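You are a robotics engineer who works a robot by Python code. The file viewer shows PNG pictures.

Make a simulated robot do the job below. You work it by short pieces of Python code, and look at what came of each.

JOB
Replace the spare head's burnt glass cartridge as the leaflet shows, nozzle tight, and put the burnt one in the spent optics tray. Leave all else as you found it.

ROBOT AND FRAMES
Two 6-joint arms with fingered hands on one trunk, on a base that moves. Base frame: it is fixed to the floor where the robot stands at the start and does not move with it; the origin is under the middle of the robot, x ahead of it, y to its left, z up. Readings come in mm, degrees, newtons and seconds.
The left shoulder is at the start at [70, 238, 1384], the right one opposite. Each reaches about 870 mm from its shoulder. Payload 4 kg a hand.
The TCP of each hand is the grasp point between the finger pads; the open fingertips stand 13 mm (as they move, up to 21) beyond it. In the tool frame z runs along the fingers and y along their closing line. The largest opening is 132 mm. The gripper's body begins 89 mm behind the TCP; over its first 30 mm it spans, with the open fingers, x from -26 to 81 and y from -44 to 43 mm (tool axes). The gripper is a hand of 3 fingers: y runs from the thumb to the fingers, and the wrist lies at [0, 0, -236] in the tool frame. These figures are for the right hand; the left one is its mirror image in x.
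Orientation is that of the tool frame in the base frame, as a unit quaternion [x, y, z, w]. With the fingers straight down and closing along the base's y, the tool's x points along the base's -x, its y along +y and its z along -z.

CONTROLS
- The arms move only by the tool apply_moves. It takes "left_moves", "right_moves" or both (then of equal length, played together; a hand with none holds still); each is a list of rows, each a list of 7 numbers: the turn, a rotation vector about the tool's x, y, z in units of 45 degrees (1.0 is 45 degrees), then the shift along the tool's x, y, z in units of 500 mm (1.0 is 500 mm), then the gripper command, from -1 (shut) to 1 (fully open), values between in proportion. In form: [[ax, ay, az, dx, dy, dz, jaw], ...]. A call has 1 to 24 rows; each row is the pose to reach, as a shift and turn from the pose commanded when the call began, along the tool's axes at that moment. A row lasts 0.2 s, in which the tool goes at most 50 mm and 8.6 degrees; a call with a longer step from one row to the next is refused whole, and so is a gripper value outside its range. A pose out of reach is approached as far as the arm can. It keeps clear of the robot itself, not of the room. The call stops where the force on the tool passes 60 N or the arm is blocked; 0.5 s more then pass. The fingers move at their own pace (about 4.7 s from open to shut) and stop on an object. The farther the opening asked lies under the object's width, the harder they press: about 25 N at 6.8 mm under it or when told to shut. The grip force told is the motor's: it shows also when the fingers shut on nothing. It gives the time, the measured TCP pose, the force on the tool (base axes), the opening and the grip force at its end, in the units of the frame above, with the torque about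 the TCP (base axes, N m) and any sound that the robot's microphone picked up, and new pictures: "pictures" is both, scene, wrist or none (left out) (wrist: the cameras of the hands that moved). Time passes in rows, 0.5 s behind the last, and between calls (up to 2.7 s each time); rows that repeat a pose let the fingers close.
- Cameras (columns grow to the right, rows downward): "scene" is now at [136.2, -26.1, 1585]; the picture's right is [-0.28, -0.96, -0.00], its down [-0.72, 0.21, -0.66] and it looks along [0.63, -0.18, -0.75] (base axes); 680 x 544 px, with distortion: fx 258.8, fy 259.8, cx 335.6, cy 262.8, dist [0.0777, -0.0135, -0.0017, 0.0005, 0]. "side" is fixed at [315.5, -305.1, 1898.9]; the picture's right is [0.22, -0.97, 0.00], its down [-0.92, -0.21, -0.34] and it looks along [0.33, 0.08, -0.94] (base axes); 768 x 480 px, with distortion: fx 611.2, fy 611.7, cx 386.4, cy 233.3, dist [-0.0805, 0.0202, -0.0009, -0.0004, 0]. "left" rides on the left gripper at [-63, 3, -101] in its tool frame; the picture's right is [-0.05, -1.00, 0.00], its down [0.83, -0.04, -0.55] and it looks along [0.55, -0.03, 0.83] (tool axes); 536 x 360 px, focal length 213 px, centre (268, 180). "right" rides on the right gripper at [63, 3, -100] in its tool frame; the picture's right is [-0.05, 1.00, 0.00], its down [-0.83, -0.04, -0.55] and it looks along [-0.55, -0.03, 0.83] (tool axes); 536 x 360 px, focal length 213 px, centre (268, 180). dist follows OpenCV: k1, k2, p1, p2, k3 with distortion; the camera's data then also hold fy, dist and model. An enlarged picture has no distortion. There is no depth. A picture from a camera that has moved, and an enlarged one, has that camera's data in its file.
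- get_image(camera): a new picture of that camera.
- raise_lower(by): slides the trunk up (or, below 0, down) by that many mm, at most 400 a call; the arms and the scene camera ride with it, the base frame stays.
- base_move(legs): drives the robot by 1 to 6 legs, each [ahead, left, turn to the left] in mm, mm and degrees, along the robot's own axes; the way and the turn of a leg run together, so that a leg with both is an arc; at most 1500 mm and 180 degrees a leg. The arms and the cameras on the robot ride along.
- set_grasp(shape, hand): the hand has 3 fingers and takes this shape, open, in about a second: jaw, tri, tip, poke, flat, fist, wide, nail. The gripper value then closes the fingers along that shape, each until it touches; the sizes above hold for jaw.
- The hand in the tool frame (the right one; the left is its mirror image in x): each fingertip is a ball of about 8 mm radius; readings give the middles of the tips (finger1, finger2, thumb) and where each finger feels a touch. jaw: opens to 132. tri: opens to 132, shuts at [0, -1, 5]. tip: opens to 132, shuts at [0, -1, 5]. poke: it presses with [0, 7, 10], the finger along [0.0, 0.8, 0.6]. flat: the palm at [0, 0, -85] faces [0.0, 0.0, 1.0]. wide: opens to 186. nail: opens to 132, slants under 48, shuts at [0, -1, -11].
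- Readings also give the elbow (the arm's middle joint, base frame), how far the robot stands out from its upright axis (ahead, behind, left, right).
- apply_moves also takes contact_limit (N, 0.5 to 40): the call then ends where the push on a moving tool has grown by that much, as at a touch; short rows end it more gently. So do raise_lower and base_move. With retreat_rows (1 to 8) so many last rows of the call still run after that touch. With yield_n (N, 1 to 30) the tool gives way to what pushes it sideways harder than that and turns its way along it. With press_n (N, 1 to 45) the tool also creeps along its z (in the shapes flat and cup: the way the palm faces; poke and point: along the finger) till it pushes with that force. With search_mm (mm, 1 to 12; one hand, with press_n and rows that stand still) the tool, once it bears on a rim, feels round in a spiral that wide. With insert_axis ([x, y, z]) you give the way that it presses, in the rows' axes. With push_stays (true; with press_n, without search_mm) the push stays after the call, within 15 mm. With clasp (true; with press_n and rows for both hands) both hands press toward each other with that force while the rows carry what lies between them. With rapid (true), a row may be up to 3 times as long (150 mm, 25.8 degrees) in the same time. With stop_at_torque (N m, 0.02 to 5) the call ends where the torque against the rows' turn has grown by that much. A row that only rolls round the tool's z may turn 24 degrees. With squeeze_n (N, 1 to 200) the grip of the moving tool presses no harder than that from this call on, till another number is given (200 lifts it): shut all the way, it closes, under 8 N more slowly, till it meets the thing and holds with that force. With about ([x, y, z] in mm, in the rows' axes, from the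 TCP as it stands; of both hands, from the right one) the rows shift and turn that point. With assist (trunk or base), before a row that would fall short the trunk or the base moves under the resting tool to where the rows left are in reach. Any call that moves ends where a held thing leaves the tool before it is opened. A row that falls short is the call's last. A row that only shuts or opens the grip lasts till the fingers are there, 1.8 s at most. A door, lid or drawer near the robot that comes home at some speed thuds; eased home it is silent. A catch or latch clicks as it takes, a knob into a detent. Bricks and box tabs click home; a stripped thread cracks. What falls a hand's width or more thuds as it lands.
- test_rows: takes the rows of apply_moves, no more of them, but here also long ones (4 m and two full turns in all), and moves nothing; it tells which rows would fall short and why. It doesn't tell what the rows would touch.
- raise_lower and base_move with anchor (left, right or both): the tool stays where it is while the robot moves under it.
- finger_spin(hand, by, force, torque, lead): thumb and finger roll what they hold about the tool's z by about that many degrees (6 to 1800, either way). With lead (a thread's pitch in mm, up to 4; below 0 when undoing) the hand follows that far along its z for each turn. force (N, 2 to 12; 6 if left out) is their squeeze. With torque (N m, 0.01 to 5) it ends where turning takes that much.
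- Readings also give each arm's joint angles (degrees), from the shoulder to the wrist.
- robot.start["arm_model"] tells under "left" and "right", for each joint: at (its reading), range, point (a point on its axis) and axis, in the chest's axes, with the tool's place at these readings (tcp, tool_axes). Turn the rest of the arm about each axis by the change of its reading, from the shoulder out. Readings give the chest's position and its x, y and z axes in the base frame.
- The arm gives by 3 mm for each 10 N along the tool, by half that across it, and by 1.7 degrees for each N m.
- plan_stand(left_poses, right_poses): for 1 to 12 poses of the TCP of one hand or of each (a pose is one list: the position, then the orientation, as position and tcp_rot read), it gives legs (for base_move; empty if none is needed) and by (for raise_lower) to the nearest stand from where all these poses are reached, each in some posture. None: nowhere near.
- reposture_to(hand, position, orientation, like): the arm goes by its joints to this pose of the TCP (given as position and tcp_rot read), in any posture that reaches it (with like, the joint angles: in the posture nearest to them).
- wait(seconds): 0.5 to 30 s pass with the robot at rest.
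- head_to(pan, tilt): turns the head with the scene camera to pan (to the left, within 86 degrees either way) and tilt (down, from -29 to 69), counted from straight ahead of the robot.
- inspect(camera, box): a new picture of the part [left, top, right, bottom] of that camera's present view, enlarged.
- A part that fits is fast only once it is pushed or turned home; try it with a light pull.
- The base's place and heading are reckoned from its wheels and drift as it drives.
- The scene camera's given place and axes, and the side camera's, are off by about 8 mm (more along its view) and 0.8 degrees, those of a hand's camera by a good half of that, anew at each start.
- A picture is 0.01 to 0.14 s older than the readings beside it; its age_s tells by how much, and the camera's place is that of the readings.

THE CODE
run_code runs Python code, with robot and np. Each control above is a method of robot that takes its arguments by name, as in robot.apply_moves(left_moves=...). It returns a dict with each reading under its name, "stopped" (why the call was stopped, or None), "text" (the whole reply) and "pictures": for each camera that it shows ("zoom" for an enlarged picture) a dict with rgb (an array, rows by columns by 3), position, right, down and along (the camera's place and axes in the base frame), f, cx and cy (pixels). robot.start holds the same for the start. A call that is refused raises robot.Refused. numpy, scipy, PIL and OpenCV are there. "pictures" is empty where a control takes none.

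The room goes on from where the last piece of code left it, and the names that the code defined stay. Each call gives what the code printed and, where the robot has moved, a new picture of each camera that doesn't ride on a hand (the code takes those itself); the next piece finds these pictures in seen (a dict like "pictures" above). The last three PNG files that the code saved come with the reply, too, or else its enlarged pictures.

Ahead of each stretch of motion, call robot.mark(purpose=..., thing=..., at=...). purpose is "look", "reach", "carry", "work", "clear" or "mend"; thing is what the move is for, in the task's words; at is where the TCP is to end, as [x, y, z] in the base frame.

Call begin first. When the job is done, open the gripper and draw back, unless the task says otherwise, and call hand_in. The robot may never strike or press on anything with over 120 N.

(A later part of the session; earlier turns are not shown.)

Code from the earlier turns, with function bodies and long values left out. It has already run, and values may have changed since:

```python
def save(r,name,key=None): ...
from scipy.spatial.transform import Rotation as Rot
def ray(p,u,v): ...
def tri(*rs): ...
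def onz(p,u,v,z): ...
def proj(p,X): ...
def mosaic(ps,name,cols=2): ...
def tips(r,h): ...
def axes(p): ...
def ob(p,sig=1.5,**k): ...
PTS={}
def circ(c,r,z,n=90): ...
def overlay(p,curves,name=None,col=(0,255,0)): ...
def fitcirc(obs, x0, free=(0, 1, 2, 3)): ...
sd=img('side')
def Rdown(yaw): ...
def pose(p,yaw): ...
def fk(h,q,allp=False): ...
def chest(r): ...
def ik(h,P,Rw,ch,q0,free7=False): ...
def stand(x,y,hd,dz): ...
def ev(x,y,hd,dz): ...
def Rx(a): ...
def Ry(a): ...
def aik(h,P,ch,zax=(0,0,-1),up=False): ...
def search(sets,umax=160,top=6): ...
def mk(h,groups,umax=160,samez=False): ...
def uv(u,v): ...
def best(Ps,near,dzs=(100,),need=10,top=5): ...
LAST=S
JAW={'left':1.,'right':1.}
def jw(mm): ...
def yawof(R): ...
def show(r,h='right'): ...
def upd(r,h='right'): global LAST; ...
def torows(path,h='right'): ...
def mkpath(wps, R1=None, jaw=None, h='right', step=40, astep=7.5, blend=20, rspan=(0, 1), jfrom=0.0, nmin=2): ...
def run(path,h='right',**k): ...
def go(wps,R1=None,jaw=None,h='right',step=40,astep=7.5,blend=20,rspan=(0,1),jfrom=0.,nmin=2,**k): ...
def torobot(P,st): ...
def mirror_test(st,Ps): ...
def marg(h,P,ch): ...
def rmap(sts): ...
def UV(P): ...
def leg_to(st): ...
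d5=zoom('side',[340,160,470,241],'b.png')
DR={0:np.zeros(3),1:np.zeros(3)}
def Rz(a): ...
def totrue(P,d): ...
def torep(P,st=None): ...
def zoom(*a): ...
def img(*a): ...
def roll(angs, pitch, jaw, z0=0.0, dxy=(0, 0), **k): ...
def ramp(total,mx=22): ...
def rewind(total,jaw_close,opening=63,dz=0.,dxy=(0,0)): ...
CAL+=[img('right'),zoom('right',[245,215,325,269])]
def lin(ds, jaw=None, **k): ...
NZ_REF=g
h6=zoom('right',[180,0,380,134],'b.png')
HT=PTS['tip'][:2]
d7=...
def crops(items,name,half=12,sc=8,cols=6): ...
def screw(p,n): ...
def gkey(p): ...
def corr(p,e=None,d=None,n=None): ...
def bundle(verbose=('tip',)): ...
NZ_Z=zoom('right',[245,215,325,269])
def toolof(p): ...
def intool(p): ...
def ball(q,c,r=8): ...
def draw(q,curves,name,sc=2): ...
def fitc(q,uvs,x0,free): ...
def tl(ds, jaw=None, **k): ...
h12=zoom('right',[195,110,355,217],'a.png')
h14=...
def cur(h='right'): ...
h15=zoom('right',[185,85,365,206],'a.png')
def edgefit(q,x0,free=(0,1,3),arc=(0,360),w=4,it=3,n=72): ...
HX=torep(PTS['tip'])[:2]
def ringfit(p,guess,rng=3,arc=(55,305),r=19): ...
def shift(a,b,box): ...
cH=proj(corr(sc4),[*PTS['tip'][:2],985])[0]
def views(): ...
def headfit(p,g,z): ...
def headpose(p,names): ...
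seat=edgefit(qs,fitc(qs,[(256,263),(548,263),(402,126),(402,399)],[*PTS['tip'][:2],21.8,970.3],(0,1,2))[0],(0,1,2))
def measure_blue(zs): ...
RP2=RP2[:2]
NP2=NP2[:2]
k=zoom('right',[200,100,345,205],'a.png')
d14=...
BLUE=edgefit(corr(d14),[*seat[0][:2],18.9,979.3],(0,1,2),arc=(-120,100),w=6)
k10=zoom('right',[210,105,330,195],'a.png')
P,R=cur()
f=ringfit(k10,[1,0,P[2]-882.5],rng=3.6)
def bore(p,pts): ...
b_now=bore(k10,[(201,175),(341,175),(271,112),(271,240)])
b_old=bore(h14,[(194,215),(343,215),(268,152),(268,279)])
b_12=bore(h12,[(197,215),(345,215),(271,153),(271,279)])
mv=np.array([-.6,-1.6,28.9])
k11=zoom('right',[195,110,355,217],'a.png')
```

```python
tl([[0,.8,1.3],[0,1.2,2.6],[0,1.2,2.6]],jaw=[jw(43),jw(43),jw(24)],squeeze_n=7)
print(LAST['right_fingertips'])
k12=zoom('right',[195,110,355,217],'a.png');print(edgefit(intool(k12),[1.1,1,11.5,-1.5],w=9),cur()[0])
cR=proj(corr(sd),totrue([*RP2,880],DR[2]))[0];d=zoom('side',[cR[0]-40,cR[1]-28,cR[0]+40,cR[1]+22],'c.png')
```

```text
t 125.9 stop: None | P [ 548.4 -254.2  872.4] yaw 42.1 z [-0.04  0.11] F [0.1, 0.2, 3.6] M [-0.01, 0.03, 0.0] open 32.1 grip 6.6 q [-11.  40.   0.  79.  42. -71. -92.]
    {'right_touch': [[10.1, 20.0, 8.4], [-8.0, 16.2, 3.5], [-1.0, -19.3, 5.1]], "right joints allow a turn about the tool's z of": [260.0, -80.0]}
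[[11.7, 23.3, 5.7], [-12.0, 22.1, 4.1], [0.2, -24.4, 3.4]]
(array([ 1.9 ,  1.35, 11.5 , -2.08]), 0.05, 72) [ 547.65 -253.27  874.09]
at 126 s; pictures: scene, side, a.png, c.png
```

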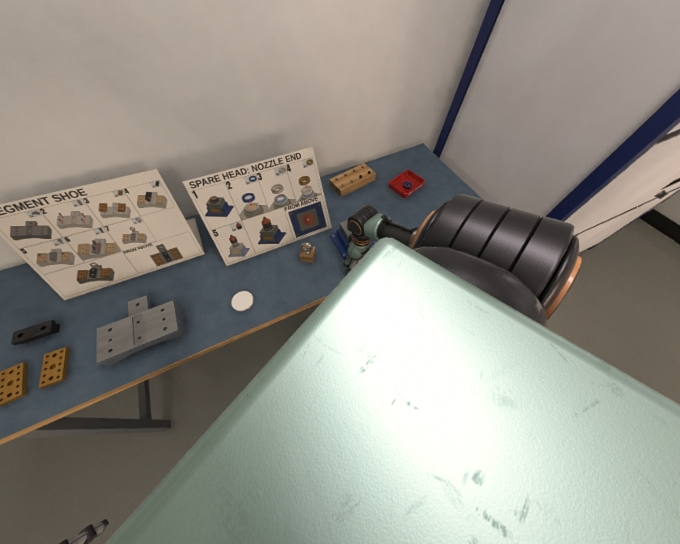

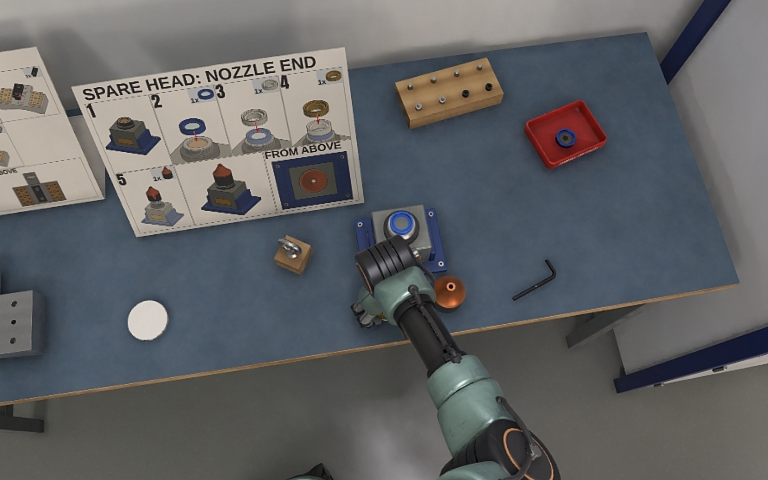

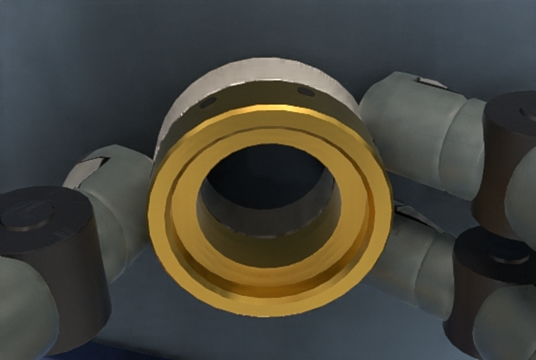

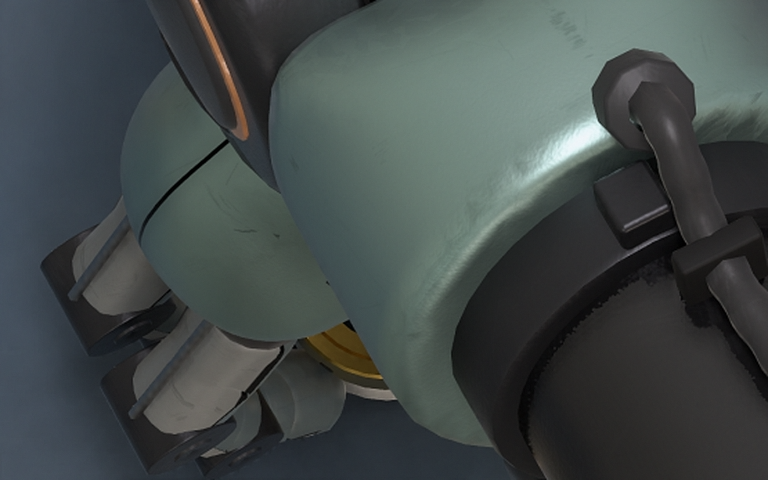

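```python
robot.mark(purpose='carry',thing='white ring with the brass ring on it',at=[*HX,993])
lin([[0,0,z] for z in (1,2.5,5,8,10)])
k13=zoom('right',[195,110,355,217],'a.png');HB=edgefit(intool(k13),[1.9,1.3,11.5,-2],w=6);print(HB,cur()[0])
print('white edge shift',shift(k12,k13,[200,50,340,100]),'brass',shift(k12,k13,[170,130,370,300]))
sc5=img('scene');c=proj(corr(sc5),totrue([*RP2,885],DR[2]))[0];s=zoom('scene',[c[0]-21,c[1]-20,c[0]+21,c[1]+14],'b.png')
```

```text
t 127.5 stop: None | P [ 547.9 -255.2  883.7] yaw 42.1 z [-0.04  0.11] F [0.2, 0.2, -1.1] M [0.01, -0.01, -0.01] open 30.8 grip 6.7 q [-12.  41.   0.  81.  43. -71. -91.]
    {'right_touch': [[8.7, 17.6, 5.1], [-7.5, 16.1, 4.8], [0.1, -17.0, 3.9]], "right joints allow a turn about the tool's z of": [260.0, -80.0]}
(array([ 1.82,  1.44, 11.5 , -1.68]), 0.04, 72) [ 548.87 -253.73  884.71]
white edge shift [ 0.5  -0.61] brass [ 0.5  -0.68]
at 128 s; pictures: scene, side, a.png, b.png
```

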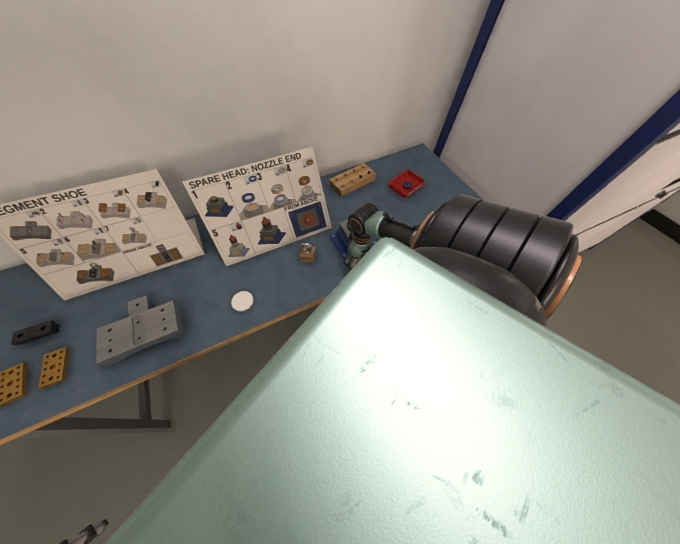

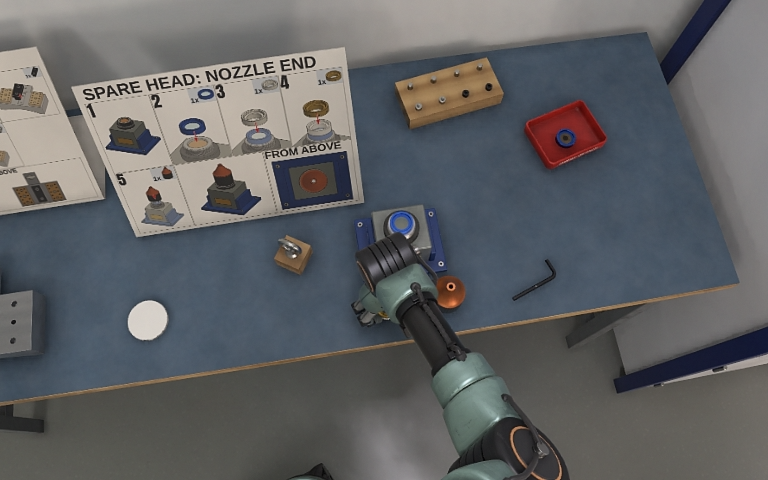

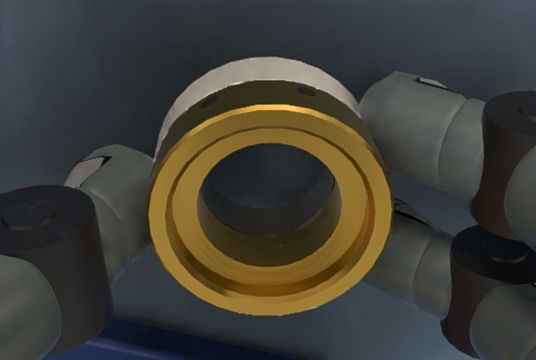

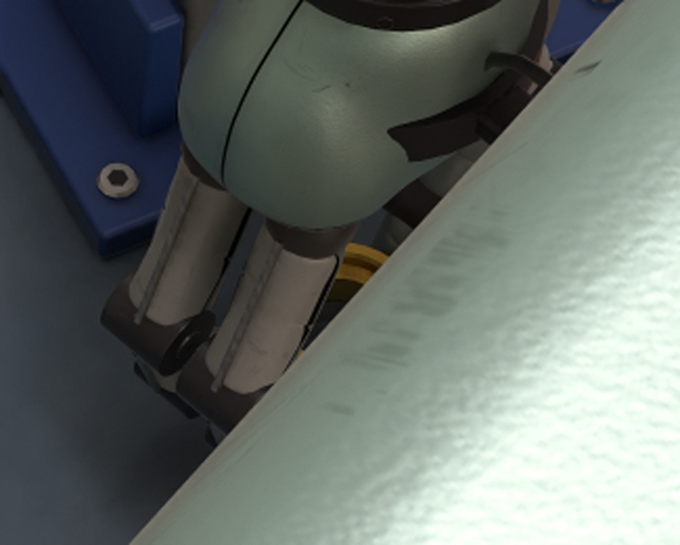

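```python
tg=np.array([668.4,-250.7])
pth=mkpath([[548,-254,960],[575,-254,1014],[*tg,1015],[*tg,1003]],Rdown(42),step=22,blend=25)
t=robot.test_rows(right_moves=torows(pth));print(len(pth),t['text'])
if 'fall short' not in t['text']:
    robot.mark(purpose='carry',thing='white ring with the brass ring on it',at=[*tg,993])
    run(pth)
```

```text
13 every row is in reach
right fingertips at the last pose, as now bent (base frame): [[642.0, -241.0, 996.0], [662.0, -227.0, 996.0], [683.0, -269.0, 997.0]]
t 130.5 stop: None | P [ 668.  -251.8 1000.7] yaw 41.5 z [0.11 0.04] F [-0.1, -0.1, -0.2] M [-0.01, 0.02, 0.01] open 30.7 grip 7.5 q [  6.  51.   0.  71.  51. -84. -98.]
    {'right_touch': [[8.6, 18.2, 4.9], [-7.8, 16.1, 4.8], [0.3, -17.6, 3.7]], "right joints allow a turn about the tool's z of": [270.0, -70.0]}
at 131 s; pictures: scene, side
```

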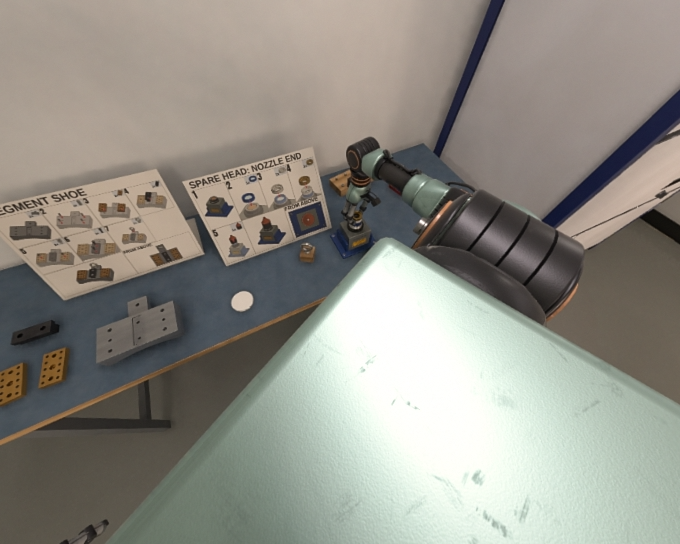

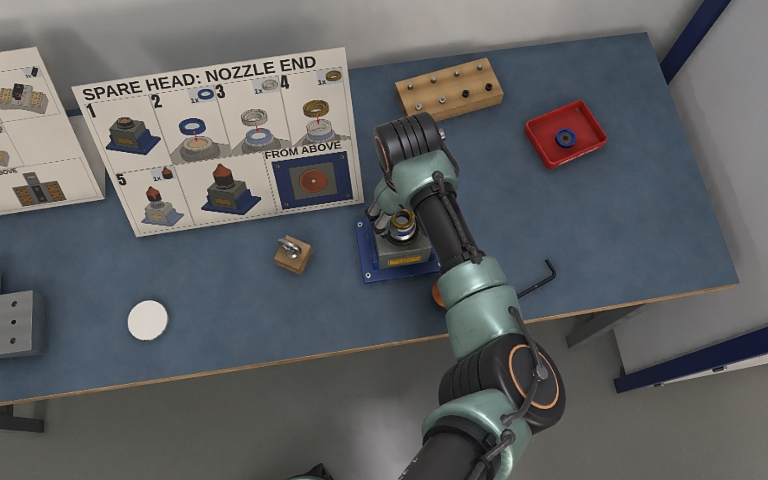

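```python
BR0=edgefit(corr(d7),fitc(corr(d7),[(299,199),(420,199),(359,142),(359,257)],[*HT,11.4,996],(0,1))[0],(0,1,2));print('found brass bore',BR0)
def measure_pair(zs):
    kf=img('right');k=zoom('right',[195,100,355,217],'a.png');s,d=views()
    hp=headpose(kf,('br','fr','fl'))[0];hl=edgefit(intool(k),HB[0],w=6)[0]
    dl=hp[:2]+[-.31,.22]-(hl[:2]+[.38,0]);print('hand cam: seat',hp,'held',hl,'gap',hp[2]-hl[3]-25.7,'move (world)',cur()[1].apply([*dl,0])[:2])
    for z in zs:
        a=edgefit(corr(d),[*(BLUE[0][:2]-cur()[1].apply([*dl,0])[:2]),11.37,z],(0,1),w=9,arc=(80,300));print(z,'side: move',BLUE[0][:2]-a[0][:2],a[1:])
    return k,s,d
m=measure_pair([1004,1006,1008]);print(cur()[0])
```

```text
found brass bore (array([ 666.96, -250.2 ,   11.4 ,  996.  ]), 0.04, 72)
hand cam: seat [ 1.72  1.05 30.98 -0.48] held [ 1.84  1.45 11.5  -1.67] gap 6.95067668731183 move (world) [0.73 0.41]
1004 side: move [0.75 0.83] (0.05, 72)
1006 side: move [1.5  0.95] (0.04, 72)
1008 side: move [2.26 1.05] (0.05, 72)
[ 668.19 -250.89 1001.18]
at 131 s; pictures: a.png, b.png, c.png
```

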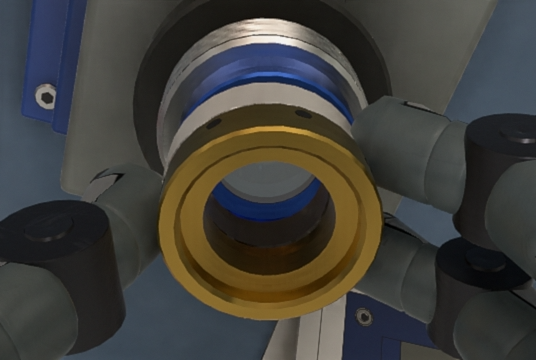

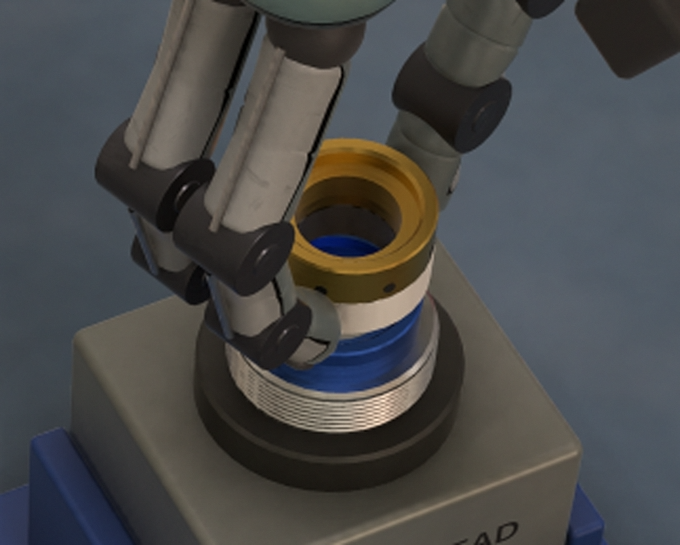

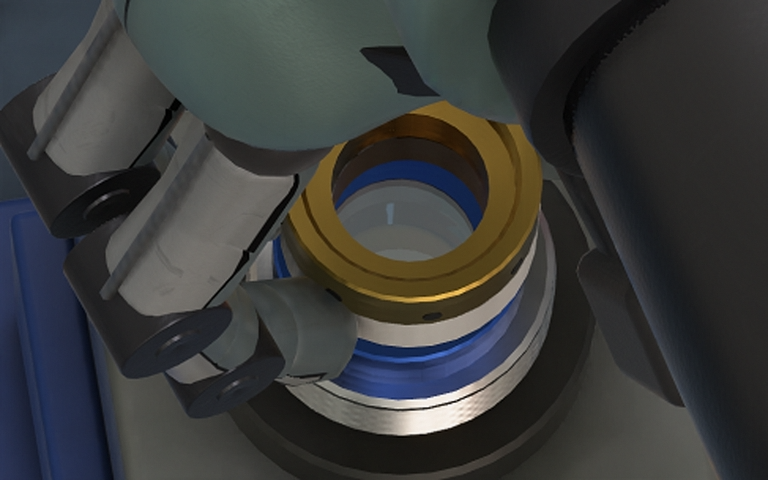

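```python
lin([[.4,.2,-1],[.7,.3,-2.2],[.7,.3,-3.4]]+[[.7,.3,-z] for z in np.arange(4.4,12.5,.8)],contact_limit=3)
m=measure_pair([995,996,997,999]);print(cur()[0])
```

```text
t 133.6 stop: stopped in row 13 (right hand): the force on the tool changed by as much as was asked; the commanded pose now lies on the row's line, as far along as the tool got | P [ 668.4 -252.1  992.9] yaw 41.5 z [ 0.25 -0.03] F [-0.2, 0.4, 0.9] M [0.05, 0.05, 0.0] open 30.7 grip 7.1 q [  7.  50.   0.  70.  50. -84. -99.]
    {'right_touch': [[9.9, 17.9, 4.4], [-8.7, 15.8, 4.4], [-0.7, -17.3, 4.7]], "right joints allow a turn about the tool's z of": [270.0, -70.0], 'stopped in row 13 (right hand)': "the force on the tool changed by as much as was asked; the commanded pose now lies on the row's line, as far along as the tool got"}
hand cam: seat [ 2.06  1.37 24.1  -0.27] held [ 1.6   1.42 11.5  -2.13] gap 0.5285499308765651 move (world) [0.06 0.29]
995 side: move [-0.27  0.46] (0.04, 72)
996 side: move [0.11 0.51] (0.04, 72)
997 side: move [0.48 0.57] (0.04, 72)
999 side: move [1.23 0.68] (0.05, 72)
[ 667.34 -252.1   993.34]
at 134 s; pictures: scene, side, a.png, b.png, c.png
```

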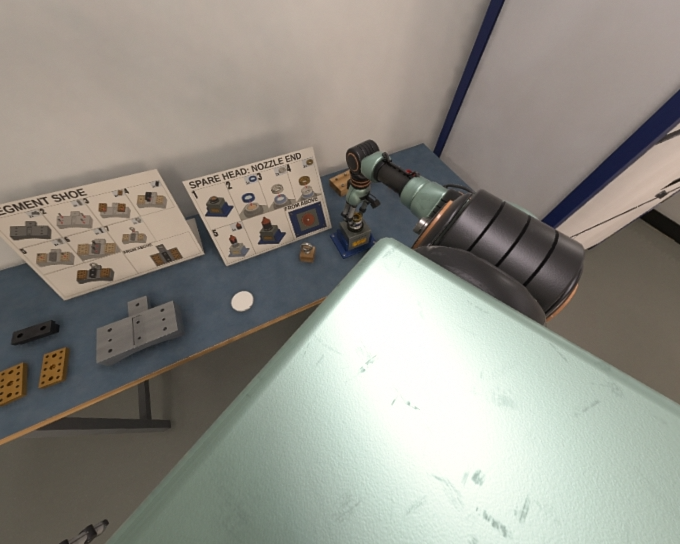

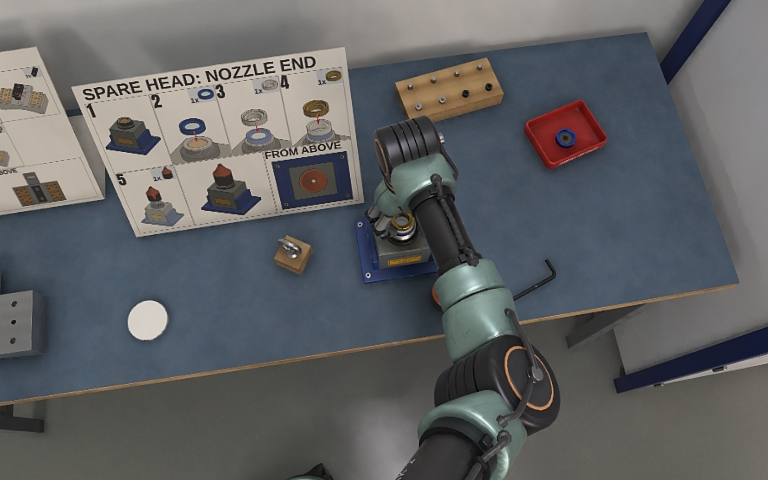

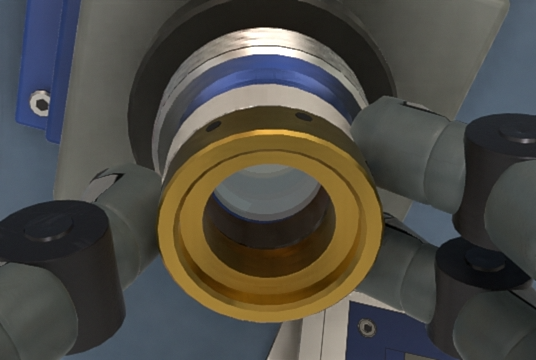

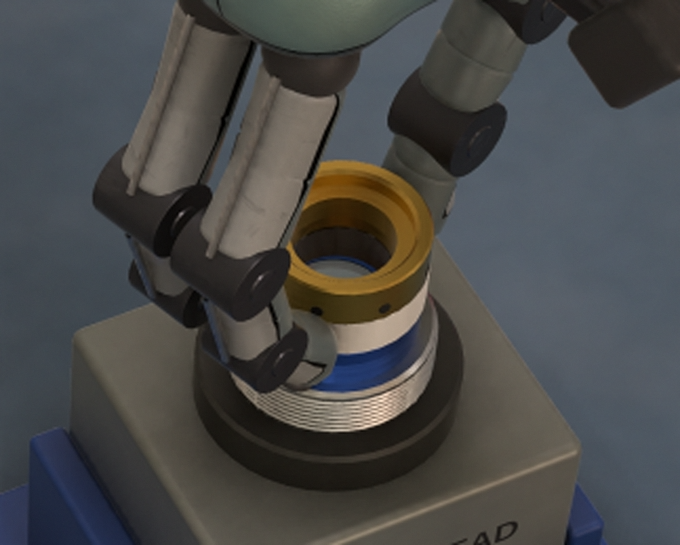

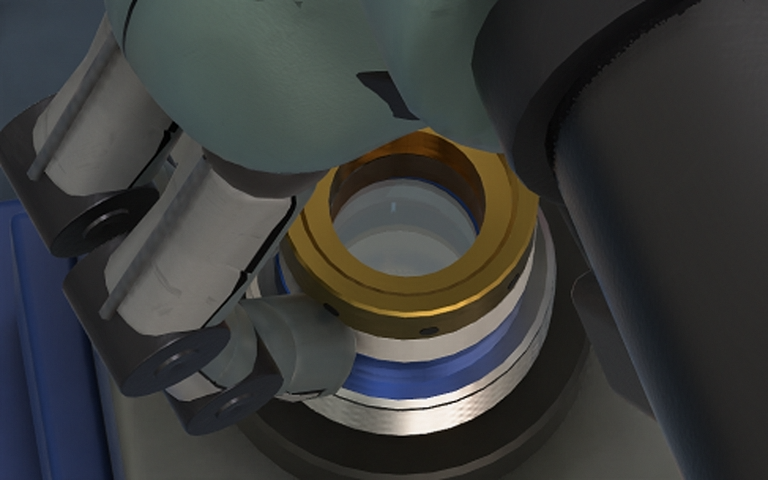

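```python
P0=cur()[0].copy()
robot.mark(purpose='clear',thing='white ring with the brass ring on it',at=[*P0[:2],1025])
lin([[0,0,0]],jaw=jw(52))
kk=zoom('right',[195,100,355,217]);print(edgefit(intool(kk),HB[0],w=6))
pth=mkpath([[*P0[:2],1030],[620,-300,1020],[*NP2,965],[*NP2,915]],Rdown(55),jaw=jw(72),step=20,blend=16)
ch=chest(LAST)
for P,R,j in pth: print(P.round(),aik('right',P,ch) and aik('right',P,ch)[0].round())
t=robot.test_rows(right_moves=torows(pth));print(len(pth),t['text'])
if 'fall short' not in t['text']:
    robot.mark(purpose='reach',thing='nozzle',at=[*NP2,886])
    run(pth)
```

```text
t 134.9 stop: None | P [ 668.1 -253.3  991.2] yaw 41.5 z [ 0.25 -0.03] F [0.0, 0.9, -0.3] M [-0.01, 0.04, -0.01] open 51.1 grip 0.1 q [  7.  50.   0.  70.  50. -84. -99.]
    {'left_mean force': [0.17, 0.14, -0.13], 'right_mean force': [-0.14, 0.19, 0.7], "right joints allow a turn about the tool's z of": [270.0, -70.0]}
(array([ 1.23,  1.68, 11.5 , -2.66]), 0.03, 72)
[ 668. -252. 1000.] [  7.  51.  70. -84.]
[ 668. -252. 1015.] [  6.  52.  73. -86.]
[ 660. -259. 1028.] [  3.  56.  77. -85.]
[ 648. -272. 1026.] [ -4.  60.  80. -81.]
[ 635. -285. 1023.] [-11.  65.  84. -77.]
[ 623. -298. 1019.] [-18.  70.  86. -70.]
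[ 614. -311. 1009.] [-24.  73.  87. -65.]
[ 608. -323.  997.] [-27.  74.  86. -62.]
[ 602. -336.  984.] [-30.  74.  86. -59.]
[ 596. -348.  972.] [-32.  73.  85. -56.]
[ 592. -355.  956.] [-30.  69.  83. -58.]
[ 592. -355.  937.] [-26.  63.  79. -60.]
[ 592. -355.  922.] [-22.  60.  77. -61.]
[ 592. -355.  915.] [-21.  58.  75. -62.]
14 every row is in reach
right fingertips at the last pose, as now bent (base frame): [[558.0, -345.0, 910.0], [571.0, -325.0, 910.0], [621.0, -375.0, 911.0]]
t 138.1 stop: None | P [ 592.9 -355.5  916.2] yaw 55.1 z [-0.05  0.1 ] F [-0.9, -0.1, 0.4] M [-0.01, -0.04, 0.01] open 70.8 grip 0.0 q [ -22.   58.    0.   76.   64.  -61. -111.]
    {"right joints allow a turn about the tool's z of": [280.0, -60.0]}
at 138 s; pictures: scene, side, 309_zoom.png
```

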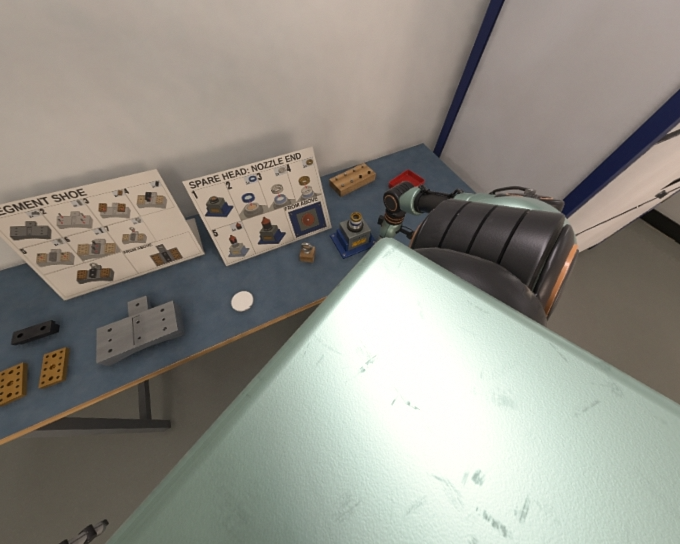

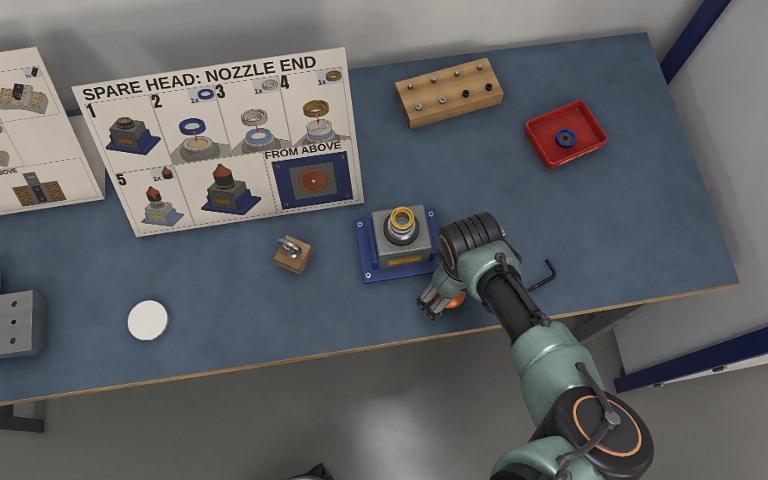

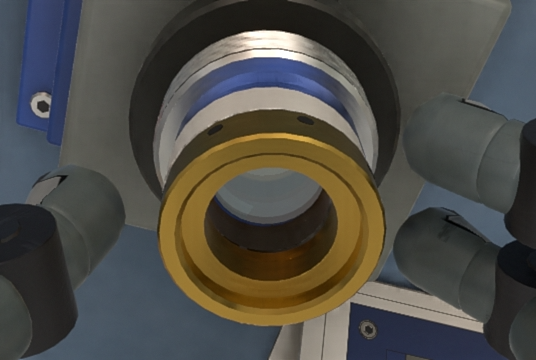

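```python
s15,d15=views();d16=zoom('side',[360,195,450,251]);mosaic([d7,d16],'c.png')
print(BR0,edgefit(corr(d16),BR0[0],(0,1,2),w=6))
k14=img('right','a.png');print(cur()[0])
```

```text
(array([ 666.96, -250.2 ,   11.4 ,  996.  ]), 0.04, 72) (array([ 666.36, -250.4 ,   11.41,  996.  ]), 0.04, 72)
[ 592.75 -355.81  916.2 ]
at 138 s; pictures: b.png, c.png, a.png
```

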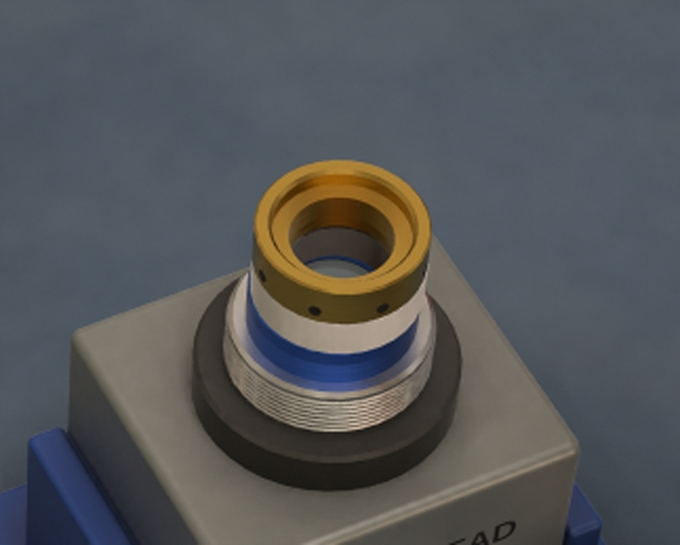

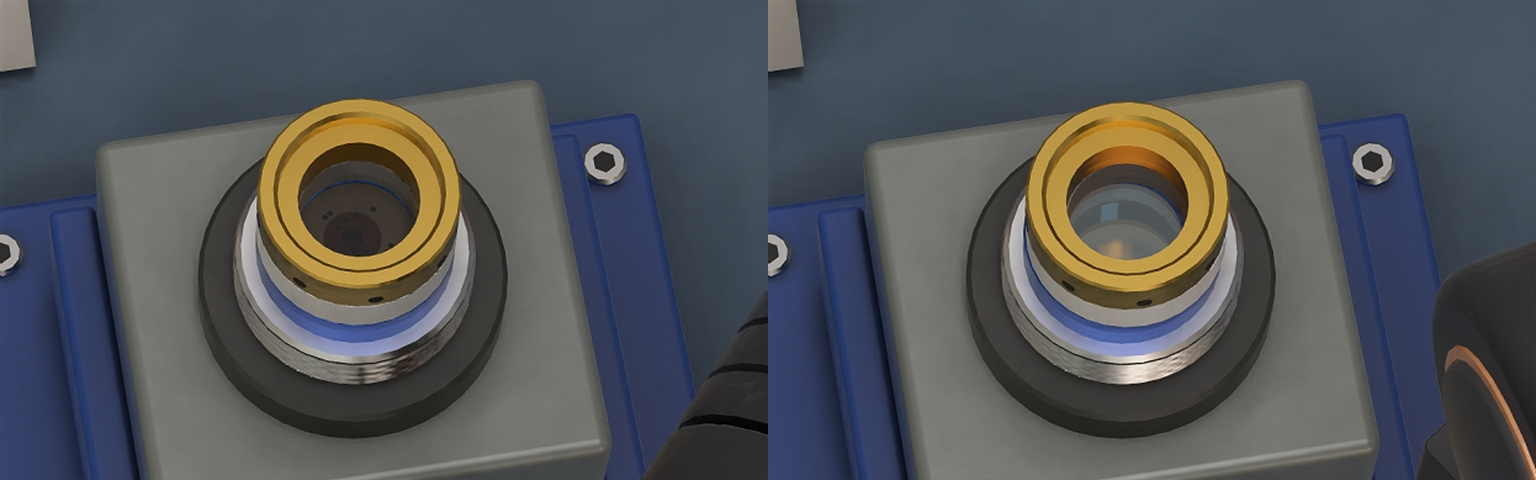

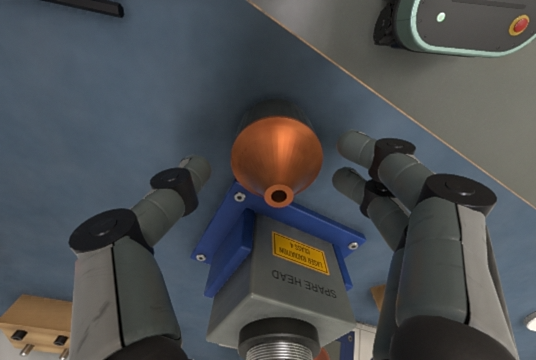

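```python
def tipfit(p,pts=None,g=None,r=7.15):
    q=intool(p);g=fitc(q,pts,[0,0,r,-40],(0,1,3))[0] if pts else g
    return edgefit(q,g,w=4 if pts else 14)[0]
T_REF=tipfit(NZ_REF,[(90,207),(355,204),(222,117),(222,294)]);print('ref',T_REF,tipfit(CAL[1],[(85,204),(345,201),(215,116),(215,289)]),tipfit(NZ_Z,g=T_REF))
k15=zoom('right',[245,172,315,219],'a.png');g=fitc(intool(k14),[(264,196),(293.5,196),(279,184),(279,208)],[0,0,7.15,-20],(0,1,3))[0]
tn=tipfit(k15,g=g);print(g,tn);mv=(tn-T_REF)[[0,1,3]];print(mv)
if abs(mv[2]-30)<4 and np.abs(mv[:2]).max()<5:
    mv[2]=30
    robot.mark(purpose='reach',thing='nozzle',at=[*NP2,886])
    ds=[[mv[0]*f,mv[1]*f,mv[2]*g] for f,g in [(.4,.12),(.8,.38),(1,.66),(1,.88),(1,1)]]
    tl(ds+[ds[-1]],jaw=[jw(63)]*5+[jw(42)],squeeze_n=25)
    k16=zoom('right',[245,215,325,269],'b.png');print(tipfit(k16,g=T_REF));img('right','c.png')
```

```text
ref [ -0.98   1.01   7.15 -48.24] [ -2.     0.61   7.15 -47.2 ] [ -2.08   1.48   7.15 -47.86]
[ -1.9    2.52   7.15 -18.23] [ -3.76   2.67   7.15 -15.75]
[-2.78  1.66 32.49]
t 141.4 stop: None | P [ 593.2 -353.   884.1] yaw 55.1 z [0.1  0.05] F [0.7, -0.9, 0.8] M [-0.01, 0.03, -0.01] open 48.0 grip 21.2 q [ -16.   51.    0.   69.   58.  -62. -116.]
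    {'right_touch': [[8.4, 27.9, 5.1], [-9.1, 26.8, 5.4], [0.3, -25.5, 4.0]], "right joints allow a turn about the tool's z of": [280.0, -50.0]}
[ -0.96   1.33   7.15 -47.86]
at 141 s; pictures: scene, side, a.png, b.png, c.png
```

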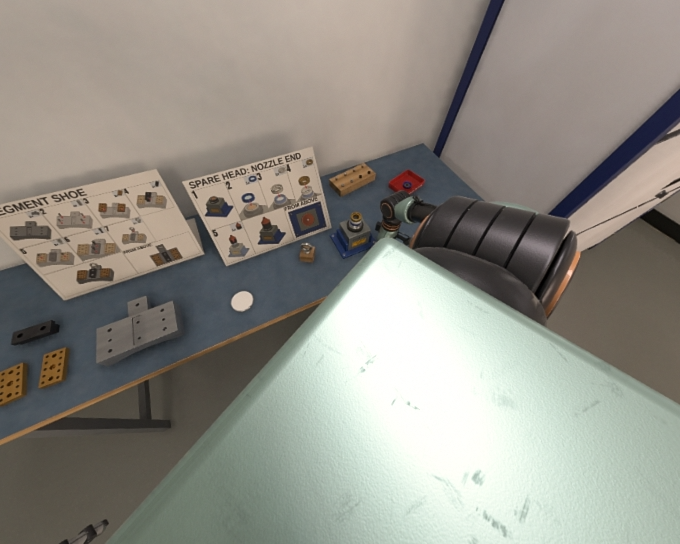

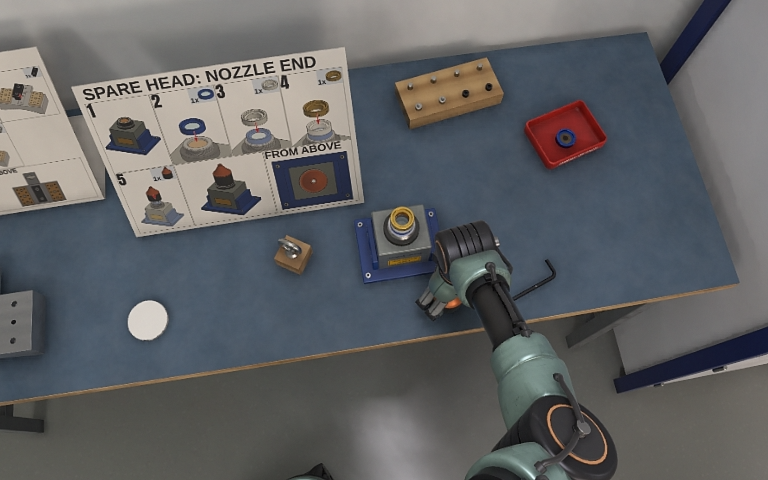

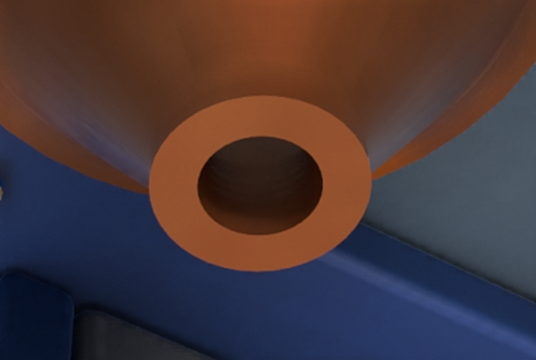

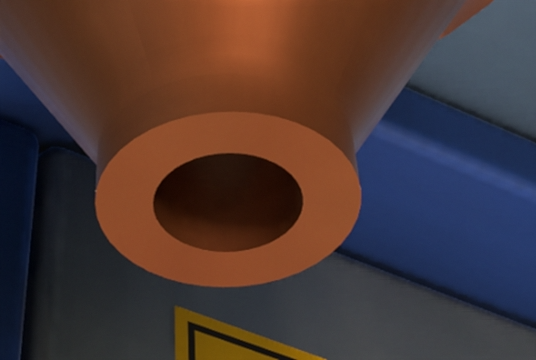

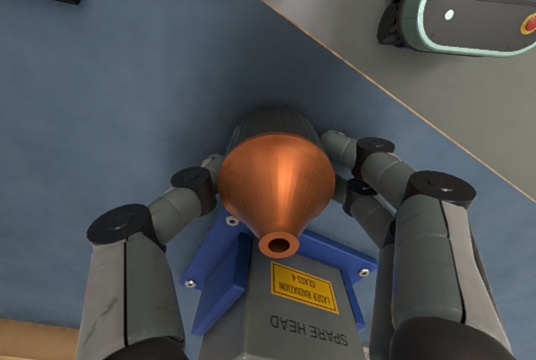

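```python
P0=cur()[0].copy();tg=np.array([665.8,-251.6])
pth=mkpath([[*P0[:2],962],[592,-312,1012],[606,-268,1046],[*tg,1046],[*tg,1037]],Rdown(100),step=22,blend=18,rspan=(.25,.97))
ch=chest(LAST)
for P,R,j in pth: print(P.round(),aik('right',P,ch) and aik('right',P,ch)[0].round(),np.linalg.norm(P[:2]-tg).round())
t=robot.test_rows(right_moves=torows(pth+[(np.r_[tg,988],Rdown(100),pth[-1][2])]));print(len(pth),t['text'])
if 'fall short' not in t['text']:
    robot.mark(purpose='carry',thing='nozzle',at=[*tg,992])
    run(pth)
```

```text
[ 592. -351.  895.] [-16.  53.  71. -63.] 124.0
[ 592. -351.  912.] [-19.  56.  74. -63.] 124.0
[ 592. -351.  933.] [-23.  61.  78. -62.] 124.0
[ 592. -350.  954.] [-28.  67.  82. -60.] 123.0
[ 592. -342.  973.] [-31.  72.  86. -58.] 117.0
[ 592. -329.  989.] [-33.  76.  89. -57.] 107.0
[ 592. -316. 1006.] [-34.  80.  91. -56.] 98.0
[ 595. -302. 1020.] [-32.  81.  93. -59.] 86.0
[ 600. -286. 1032.] [-25.  77.  93. -66.] 74.0
[ 609. -271. 1043.] [-17.  72.  92. -73.] 60.0
[ 627. -262. 1046.] [ -9.  65.  88. -80.] 40.0
[ 648. -257. 1046.] [ -1.  60.  82. -85.] 19.0
[ 663. -252. 1044.] [  5.  56.  78. -88.] 2.0
[ 666. -252. 1037.] [  6.  55.  76. -87.] 0.0
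14 every row is in reach
right fingertips at the last pose, as now bent (base frame): [[636.0, -269.0, 980.0], [634.0, -245.0, 980.0], [698.0, -246.0, 981.0]]
t 144.8 stop: None | P [ 665.7 -250.7 1033.9] yaw 100.2 z [-0.28 -0.51] F [-1.0, 0.7, -0.9] M [0.02, 0.04, 0.02] open 47.6 grip 20.1 q [   5.   55.    0.   77.   54.  -88. -153.]
    {'right_touch': [[8.9, 28.6, 5.2], [-9.3, 26.6, 4.6], [0.4, -25.8, 4.3]], "right joints allow a turn about the tool's z of": [320.0, -10.0]}
at 145 s; pictures: scene, side
```

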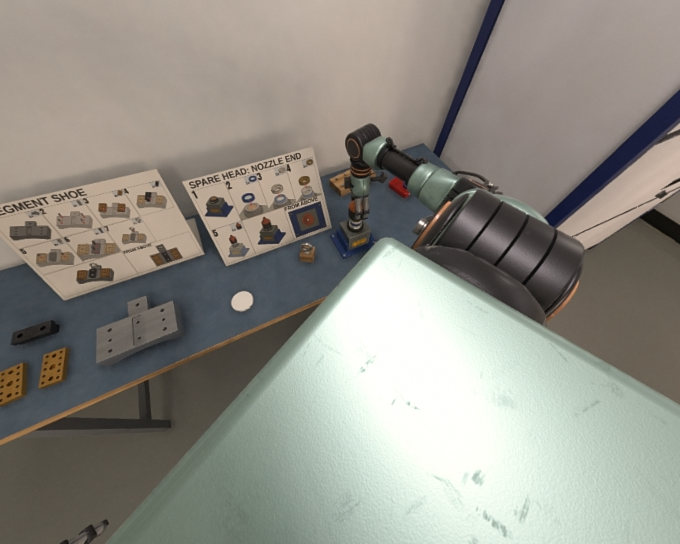

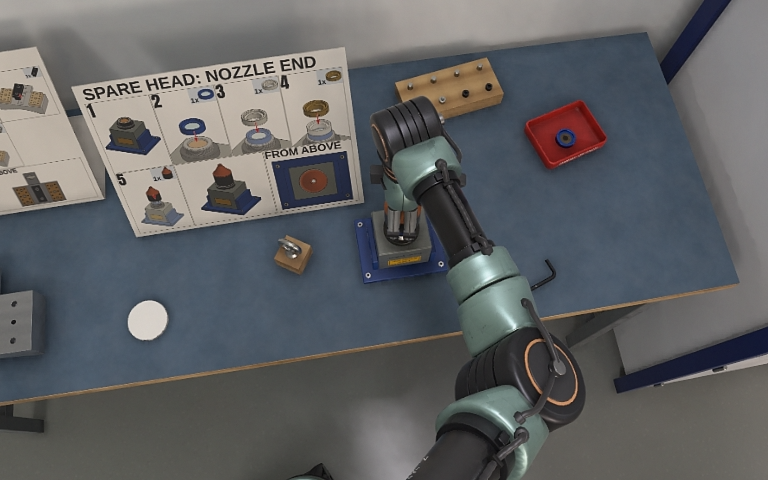

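```python
print('ref lift',headpose(h6,('br','fr','bl'))[0],'ref on thread',headpose(CAL[2],('br','fr','bl'))[0],headpose(CAL[6],('br','fr','bl'))[0],headpose(CAL[0],('br','fl','bl'))[0])
kf=img('right','a.png');s,d=zoom('scene',[cH[0]-25,cH[1]-28,cH[0]+25,cH[1]+12],'b.png'),zoom('side',[360,195,450,251],'c.png')
print({n:proj(corr(kf),PTS[n])[0].round() for n in ('bl','br','fl','fr')})
print(tipfit(zoom('right',[245,215,325,269]),g=T_REF),cur()[0],cur()[1].apply([0,0,1])*57.3)
```

```text
ref lift [ 0.8   0.9  79.21 -0.53] ref on thread [-0.15  0.54 20.28  0.37] [-1.04  0.43 22.34  0.38] [-0.41  0.49 18.74  0.15]
{'bl': array([248., 157.]), 'br': array([208.,  51.]), 'fl': array([317., 139.]), 'fr': array([298.,  21.])}
[ -0.74   1.66   7.15 -47.65] [ 664.44 -251.43 1035.56] [ -0.22  -0.44 -57.3 ]
at 145 s; pictures: a.png, b.png, c.png
```

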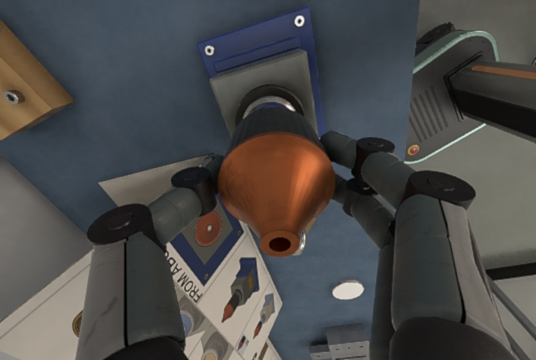

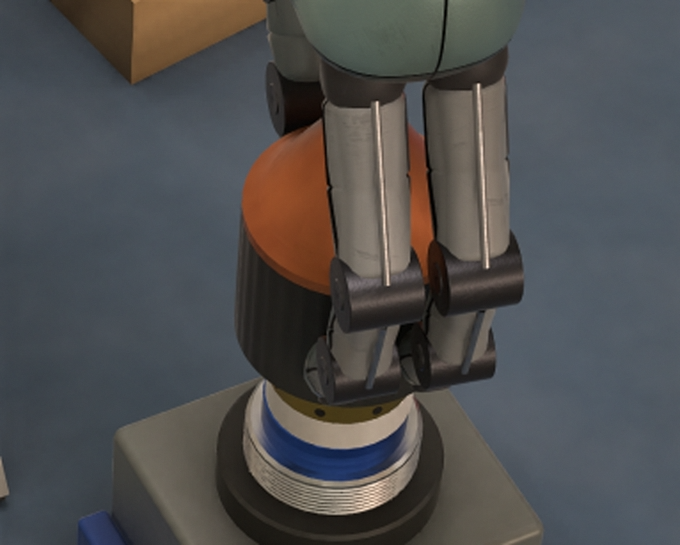

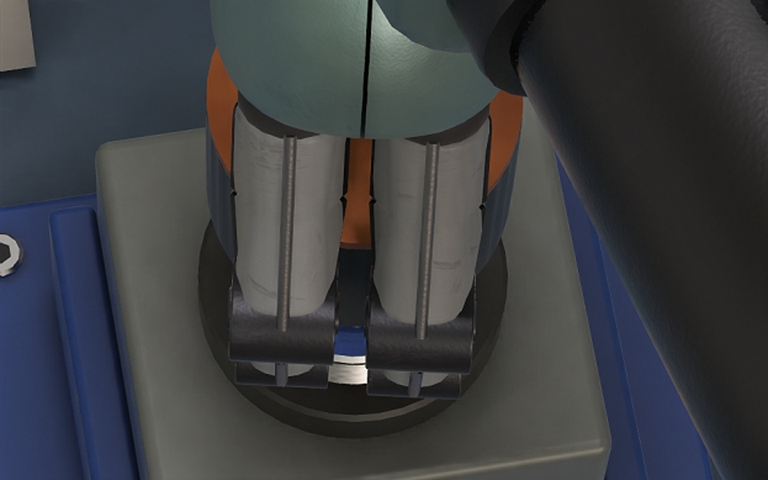

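```python
kz=zoom('right',[185,5,345,112],'a.png');hp=headpose(kz,('br','fr'))[0];print(hp)
P,R=cur();seatw=R.apply(hp[:3]);capw=Rdown(100).apply([.2,1.3,0]);print('seat rel (world)',seatw,'move',(seatw-capw)[:2])
def cap_side(d,z):
    return edgefit(corr(d),[*seat[0][:2],27.9,z],(0,1),arc=(60,125),w=12)
print(cap_side(d,1051.5),[fitc(corr(d),[(207,100),(522,105),(356,249)],[*seat[0][:2],27.9,z],(0,1,2))[0]-[*seat[0][:2],0,0] for z in (1050,1052)])
print('as found',fitc(corr(d5),[(263,337),(471,337),(367,239),(367,436)],[*seat[0][:2],27.9,1003],(0,1,2))[0]-[*seat[0][:2],0,0])
```

```text
[ 0.63 -0.33 64.4  -0.58]
seat rel (world) [  0.18  -1.05 -64.4 ] move [ 1.43 -0.63]
(array([ 664.54, -250.16,   27.9 , 1051.5 ]), 0.06, 47) [array([  -2.79,   -0.11,   27.74, 1050.  ]), array([  -3.61,   -0.23,   27.68, 1052.  ])]
as found [  -0.33   -0.12   28.04 1003.  ]
at 145 s; pictures: a.png
```

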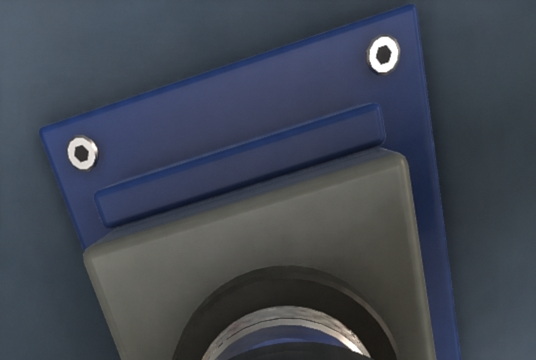

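```python
P,R=cur();Rv=Rdown(100);rv=(R.inv()*Rv).as_rotvec()
pth=[(P+[1.8*f,-.3*f,-z],R*Rot.from_rotvec(rv*f),JAW['right']) for f,z in [(.5,1.5),(1,4),(1,8),(1,12),(1,16.5),(1,21),(1,25.5),(1,29.5),(1,32.5),(1,34)]]
run(pth,contact_limit=3)
kz=zoom('right',[175,0,355,121],'a.png');s,d=zoom('scene',[cH[0]-25,cH[1]-24,cH[0]+25,cH[1]+16],'b.png'),zoom('side',[360,195,450,251],'c.png')
hp=headpose(kz,('br','fr'))[0];P,R=cur();print(P,R.apply([0,0,1])*57.3,hp,'move',R.apply(hp[:3]-[.2,1.3,0])[:2])
print(cap_side(d,1003+hp[2]-18)[0]-[*seat[0][:2],0,0])
```

```text
t 147.2 stop: None | P [ 669.1 -252.4 1000.5] yaw 100.1 z [ 0.09 -0.07] F [0.2, -0.1, -2.2] M [0.01, 0.0, -0.01] open 47.6 grip 20.7 q [   6.   51.    0.   72.   51.  -84. -156.]
    {'right_touch': [[8.9, 28.1, 4.9], [-9.2, 27.0, 5.2], [0.1, -25.8, 3.9]], "right joints allow a turn about the tool's z of": [320.0, -10.0]}
[ 666.66 -251.76 1001.42] [  0.16  -0.06 -57.3 ] [-0.89  2.46 31.39 -0.55] move [-1.25  0.84]
[   1.24   -1.29   27.9  1016.39]
at 147 s; pictures: scene, side, a.png, b.png, c.png
```

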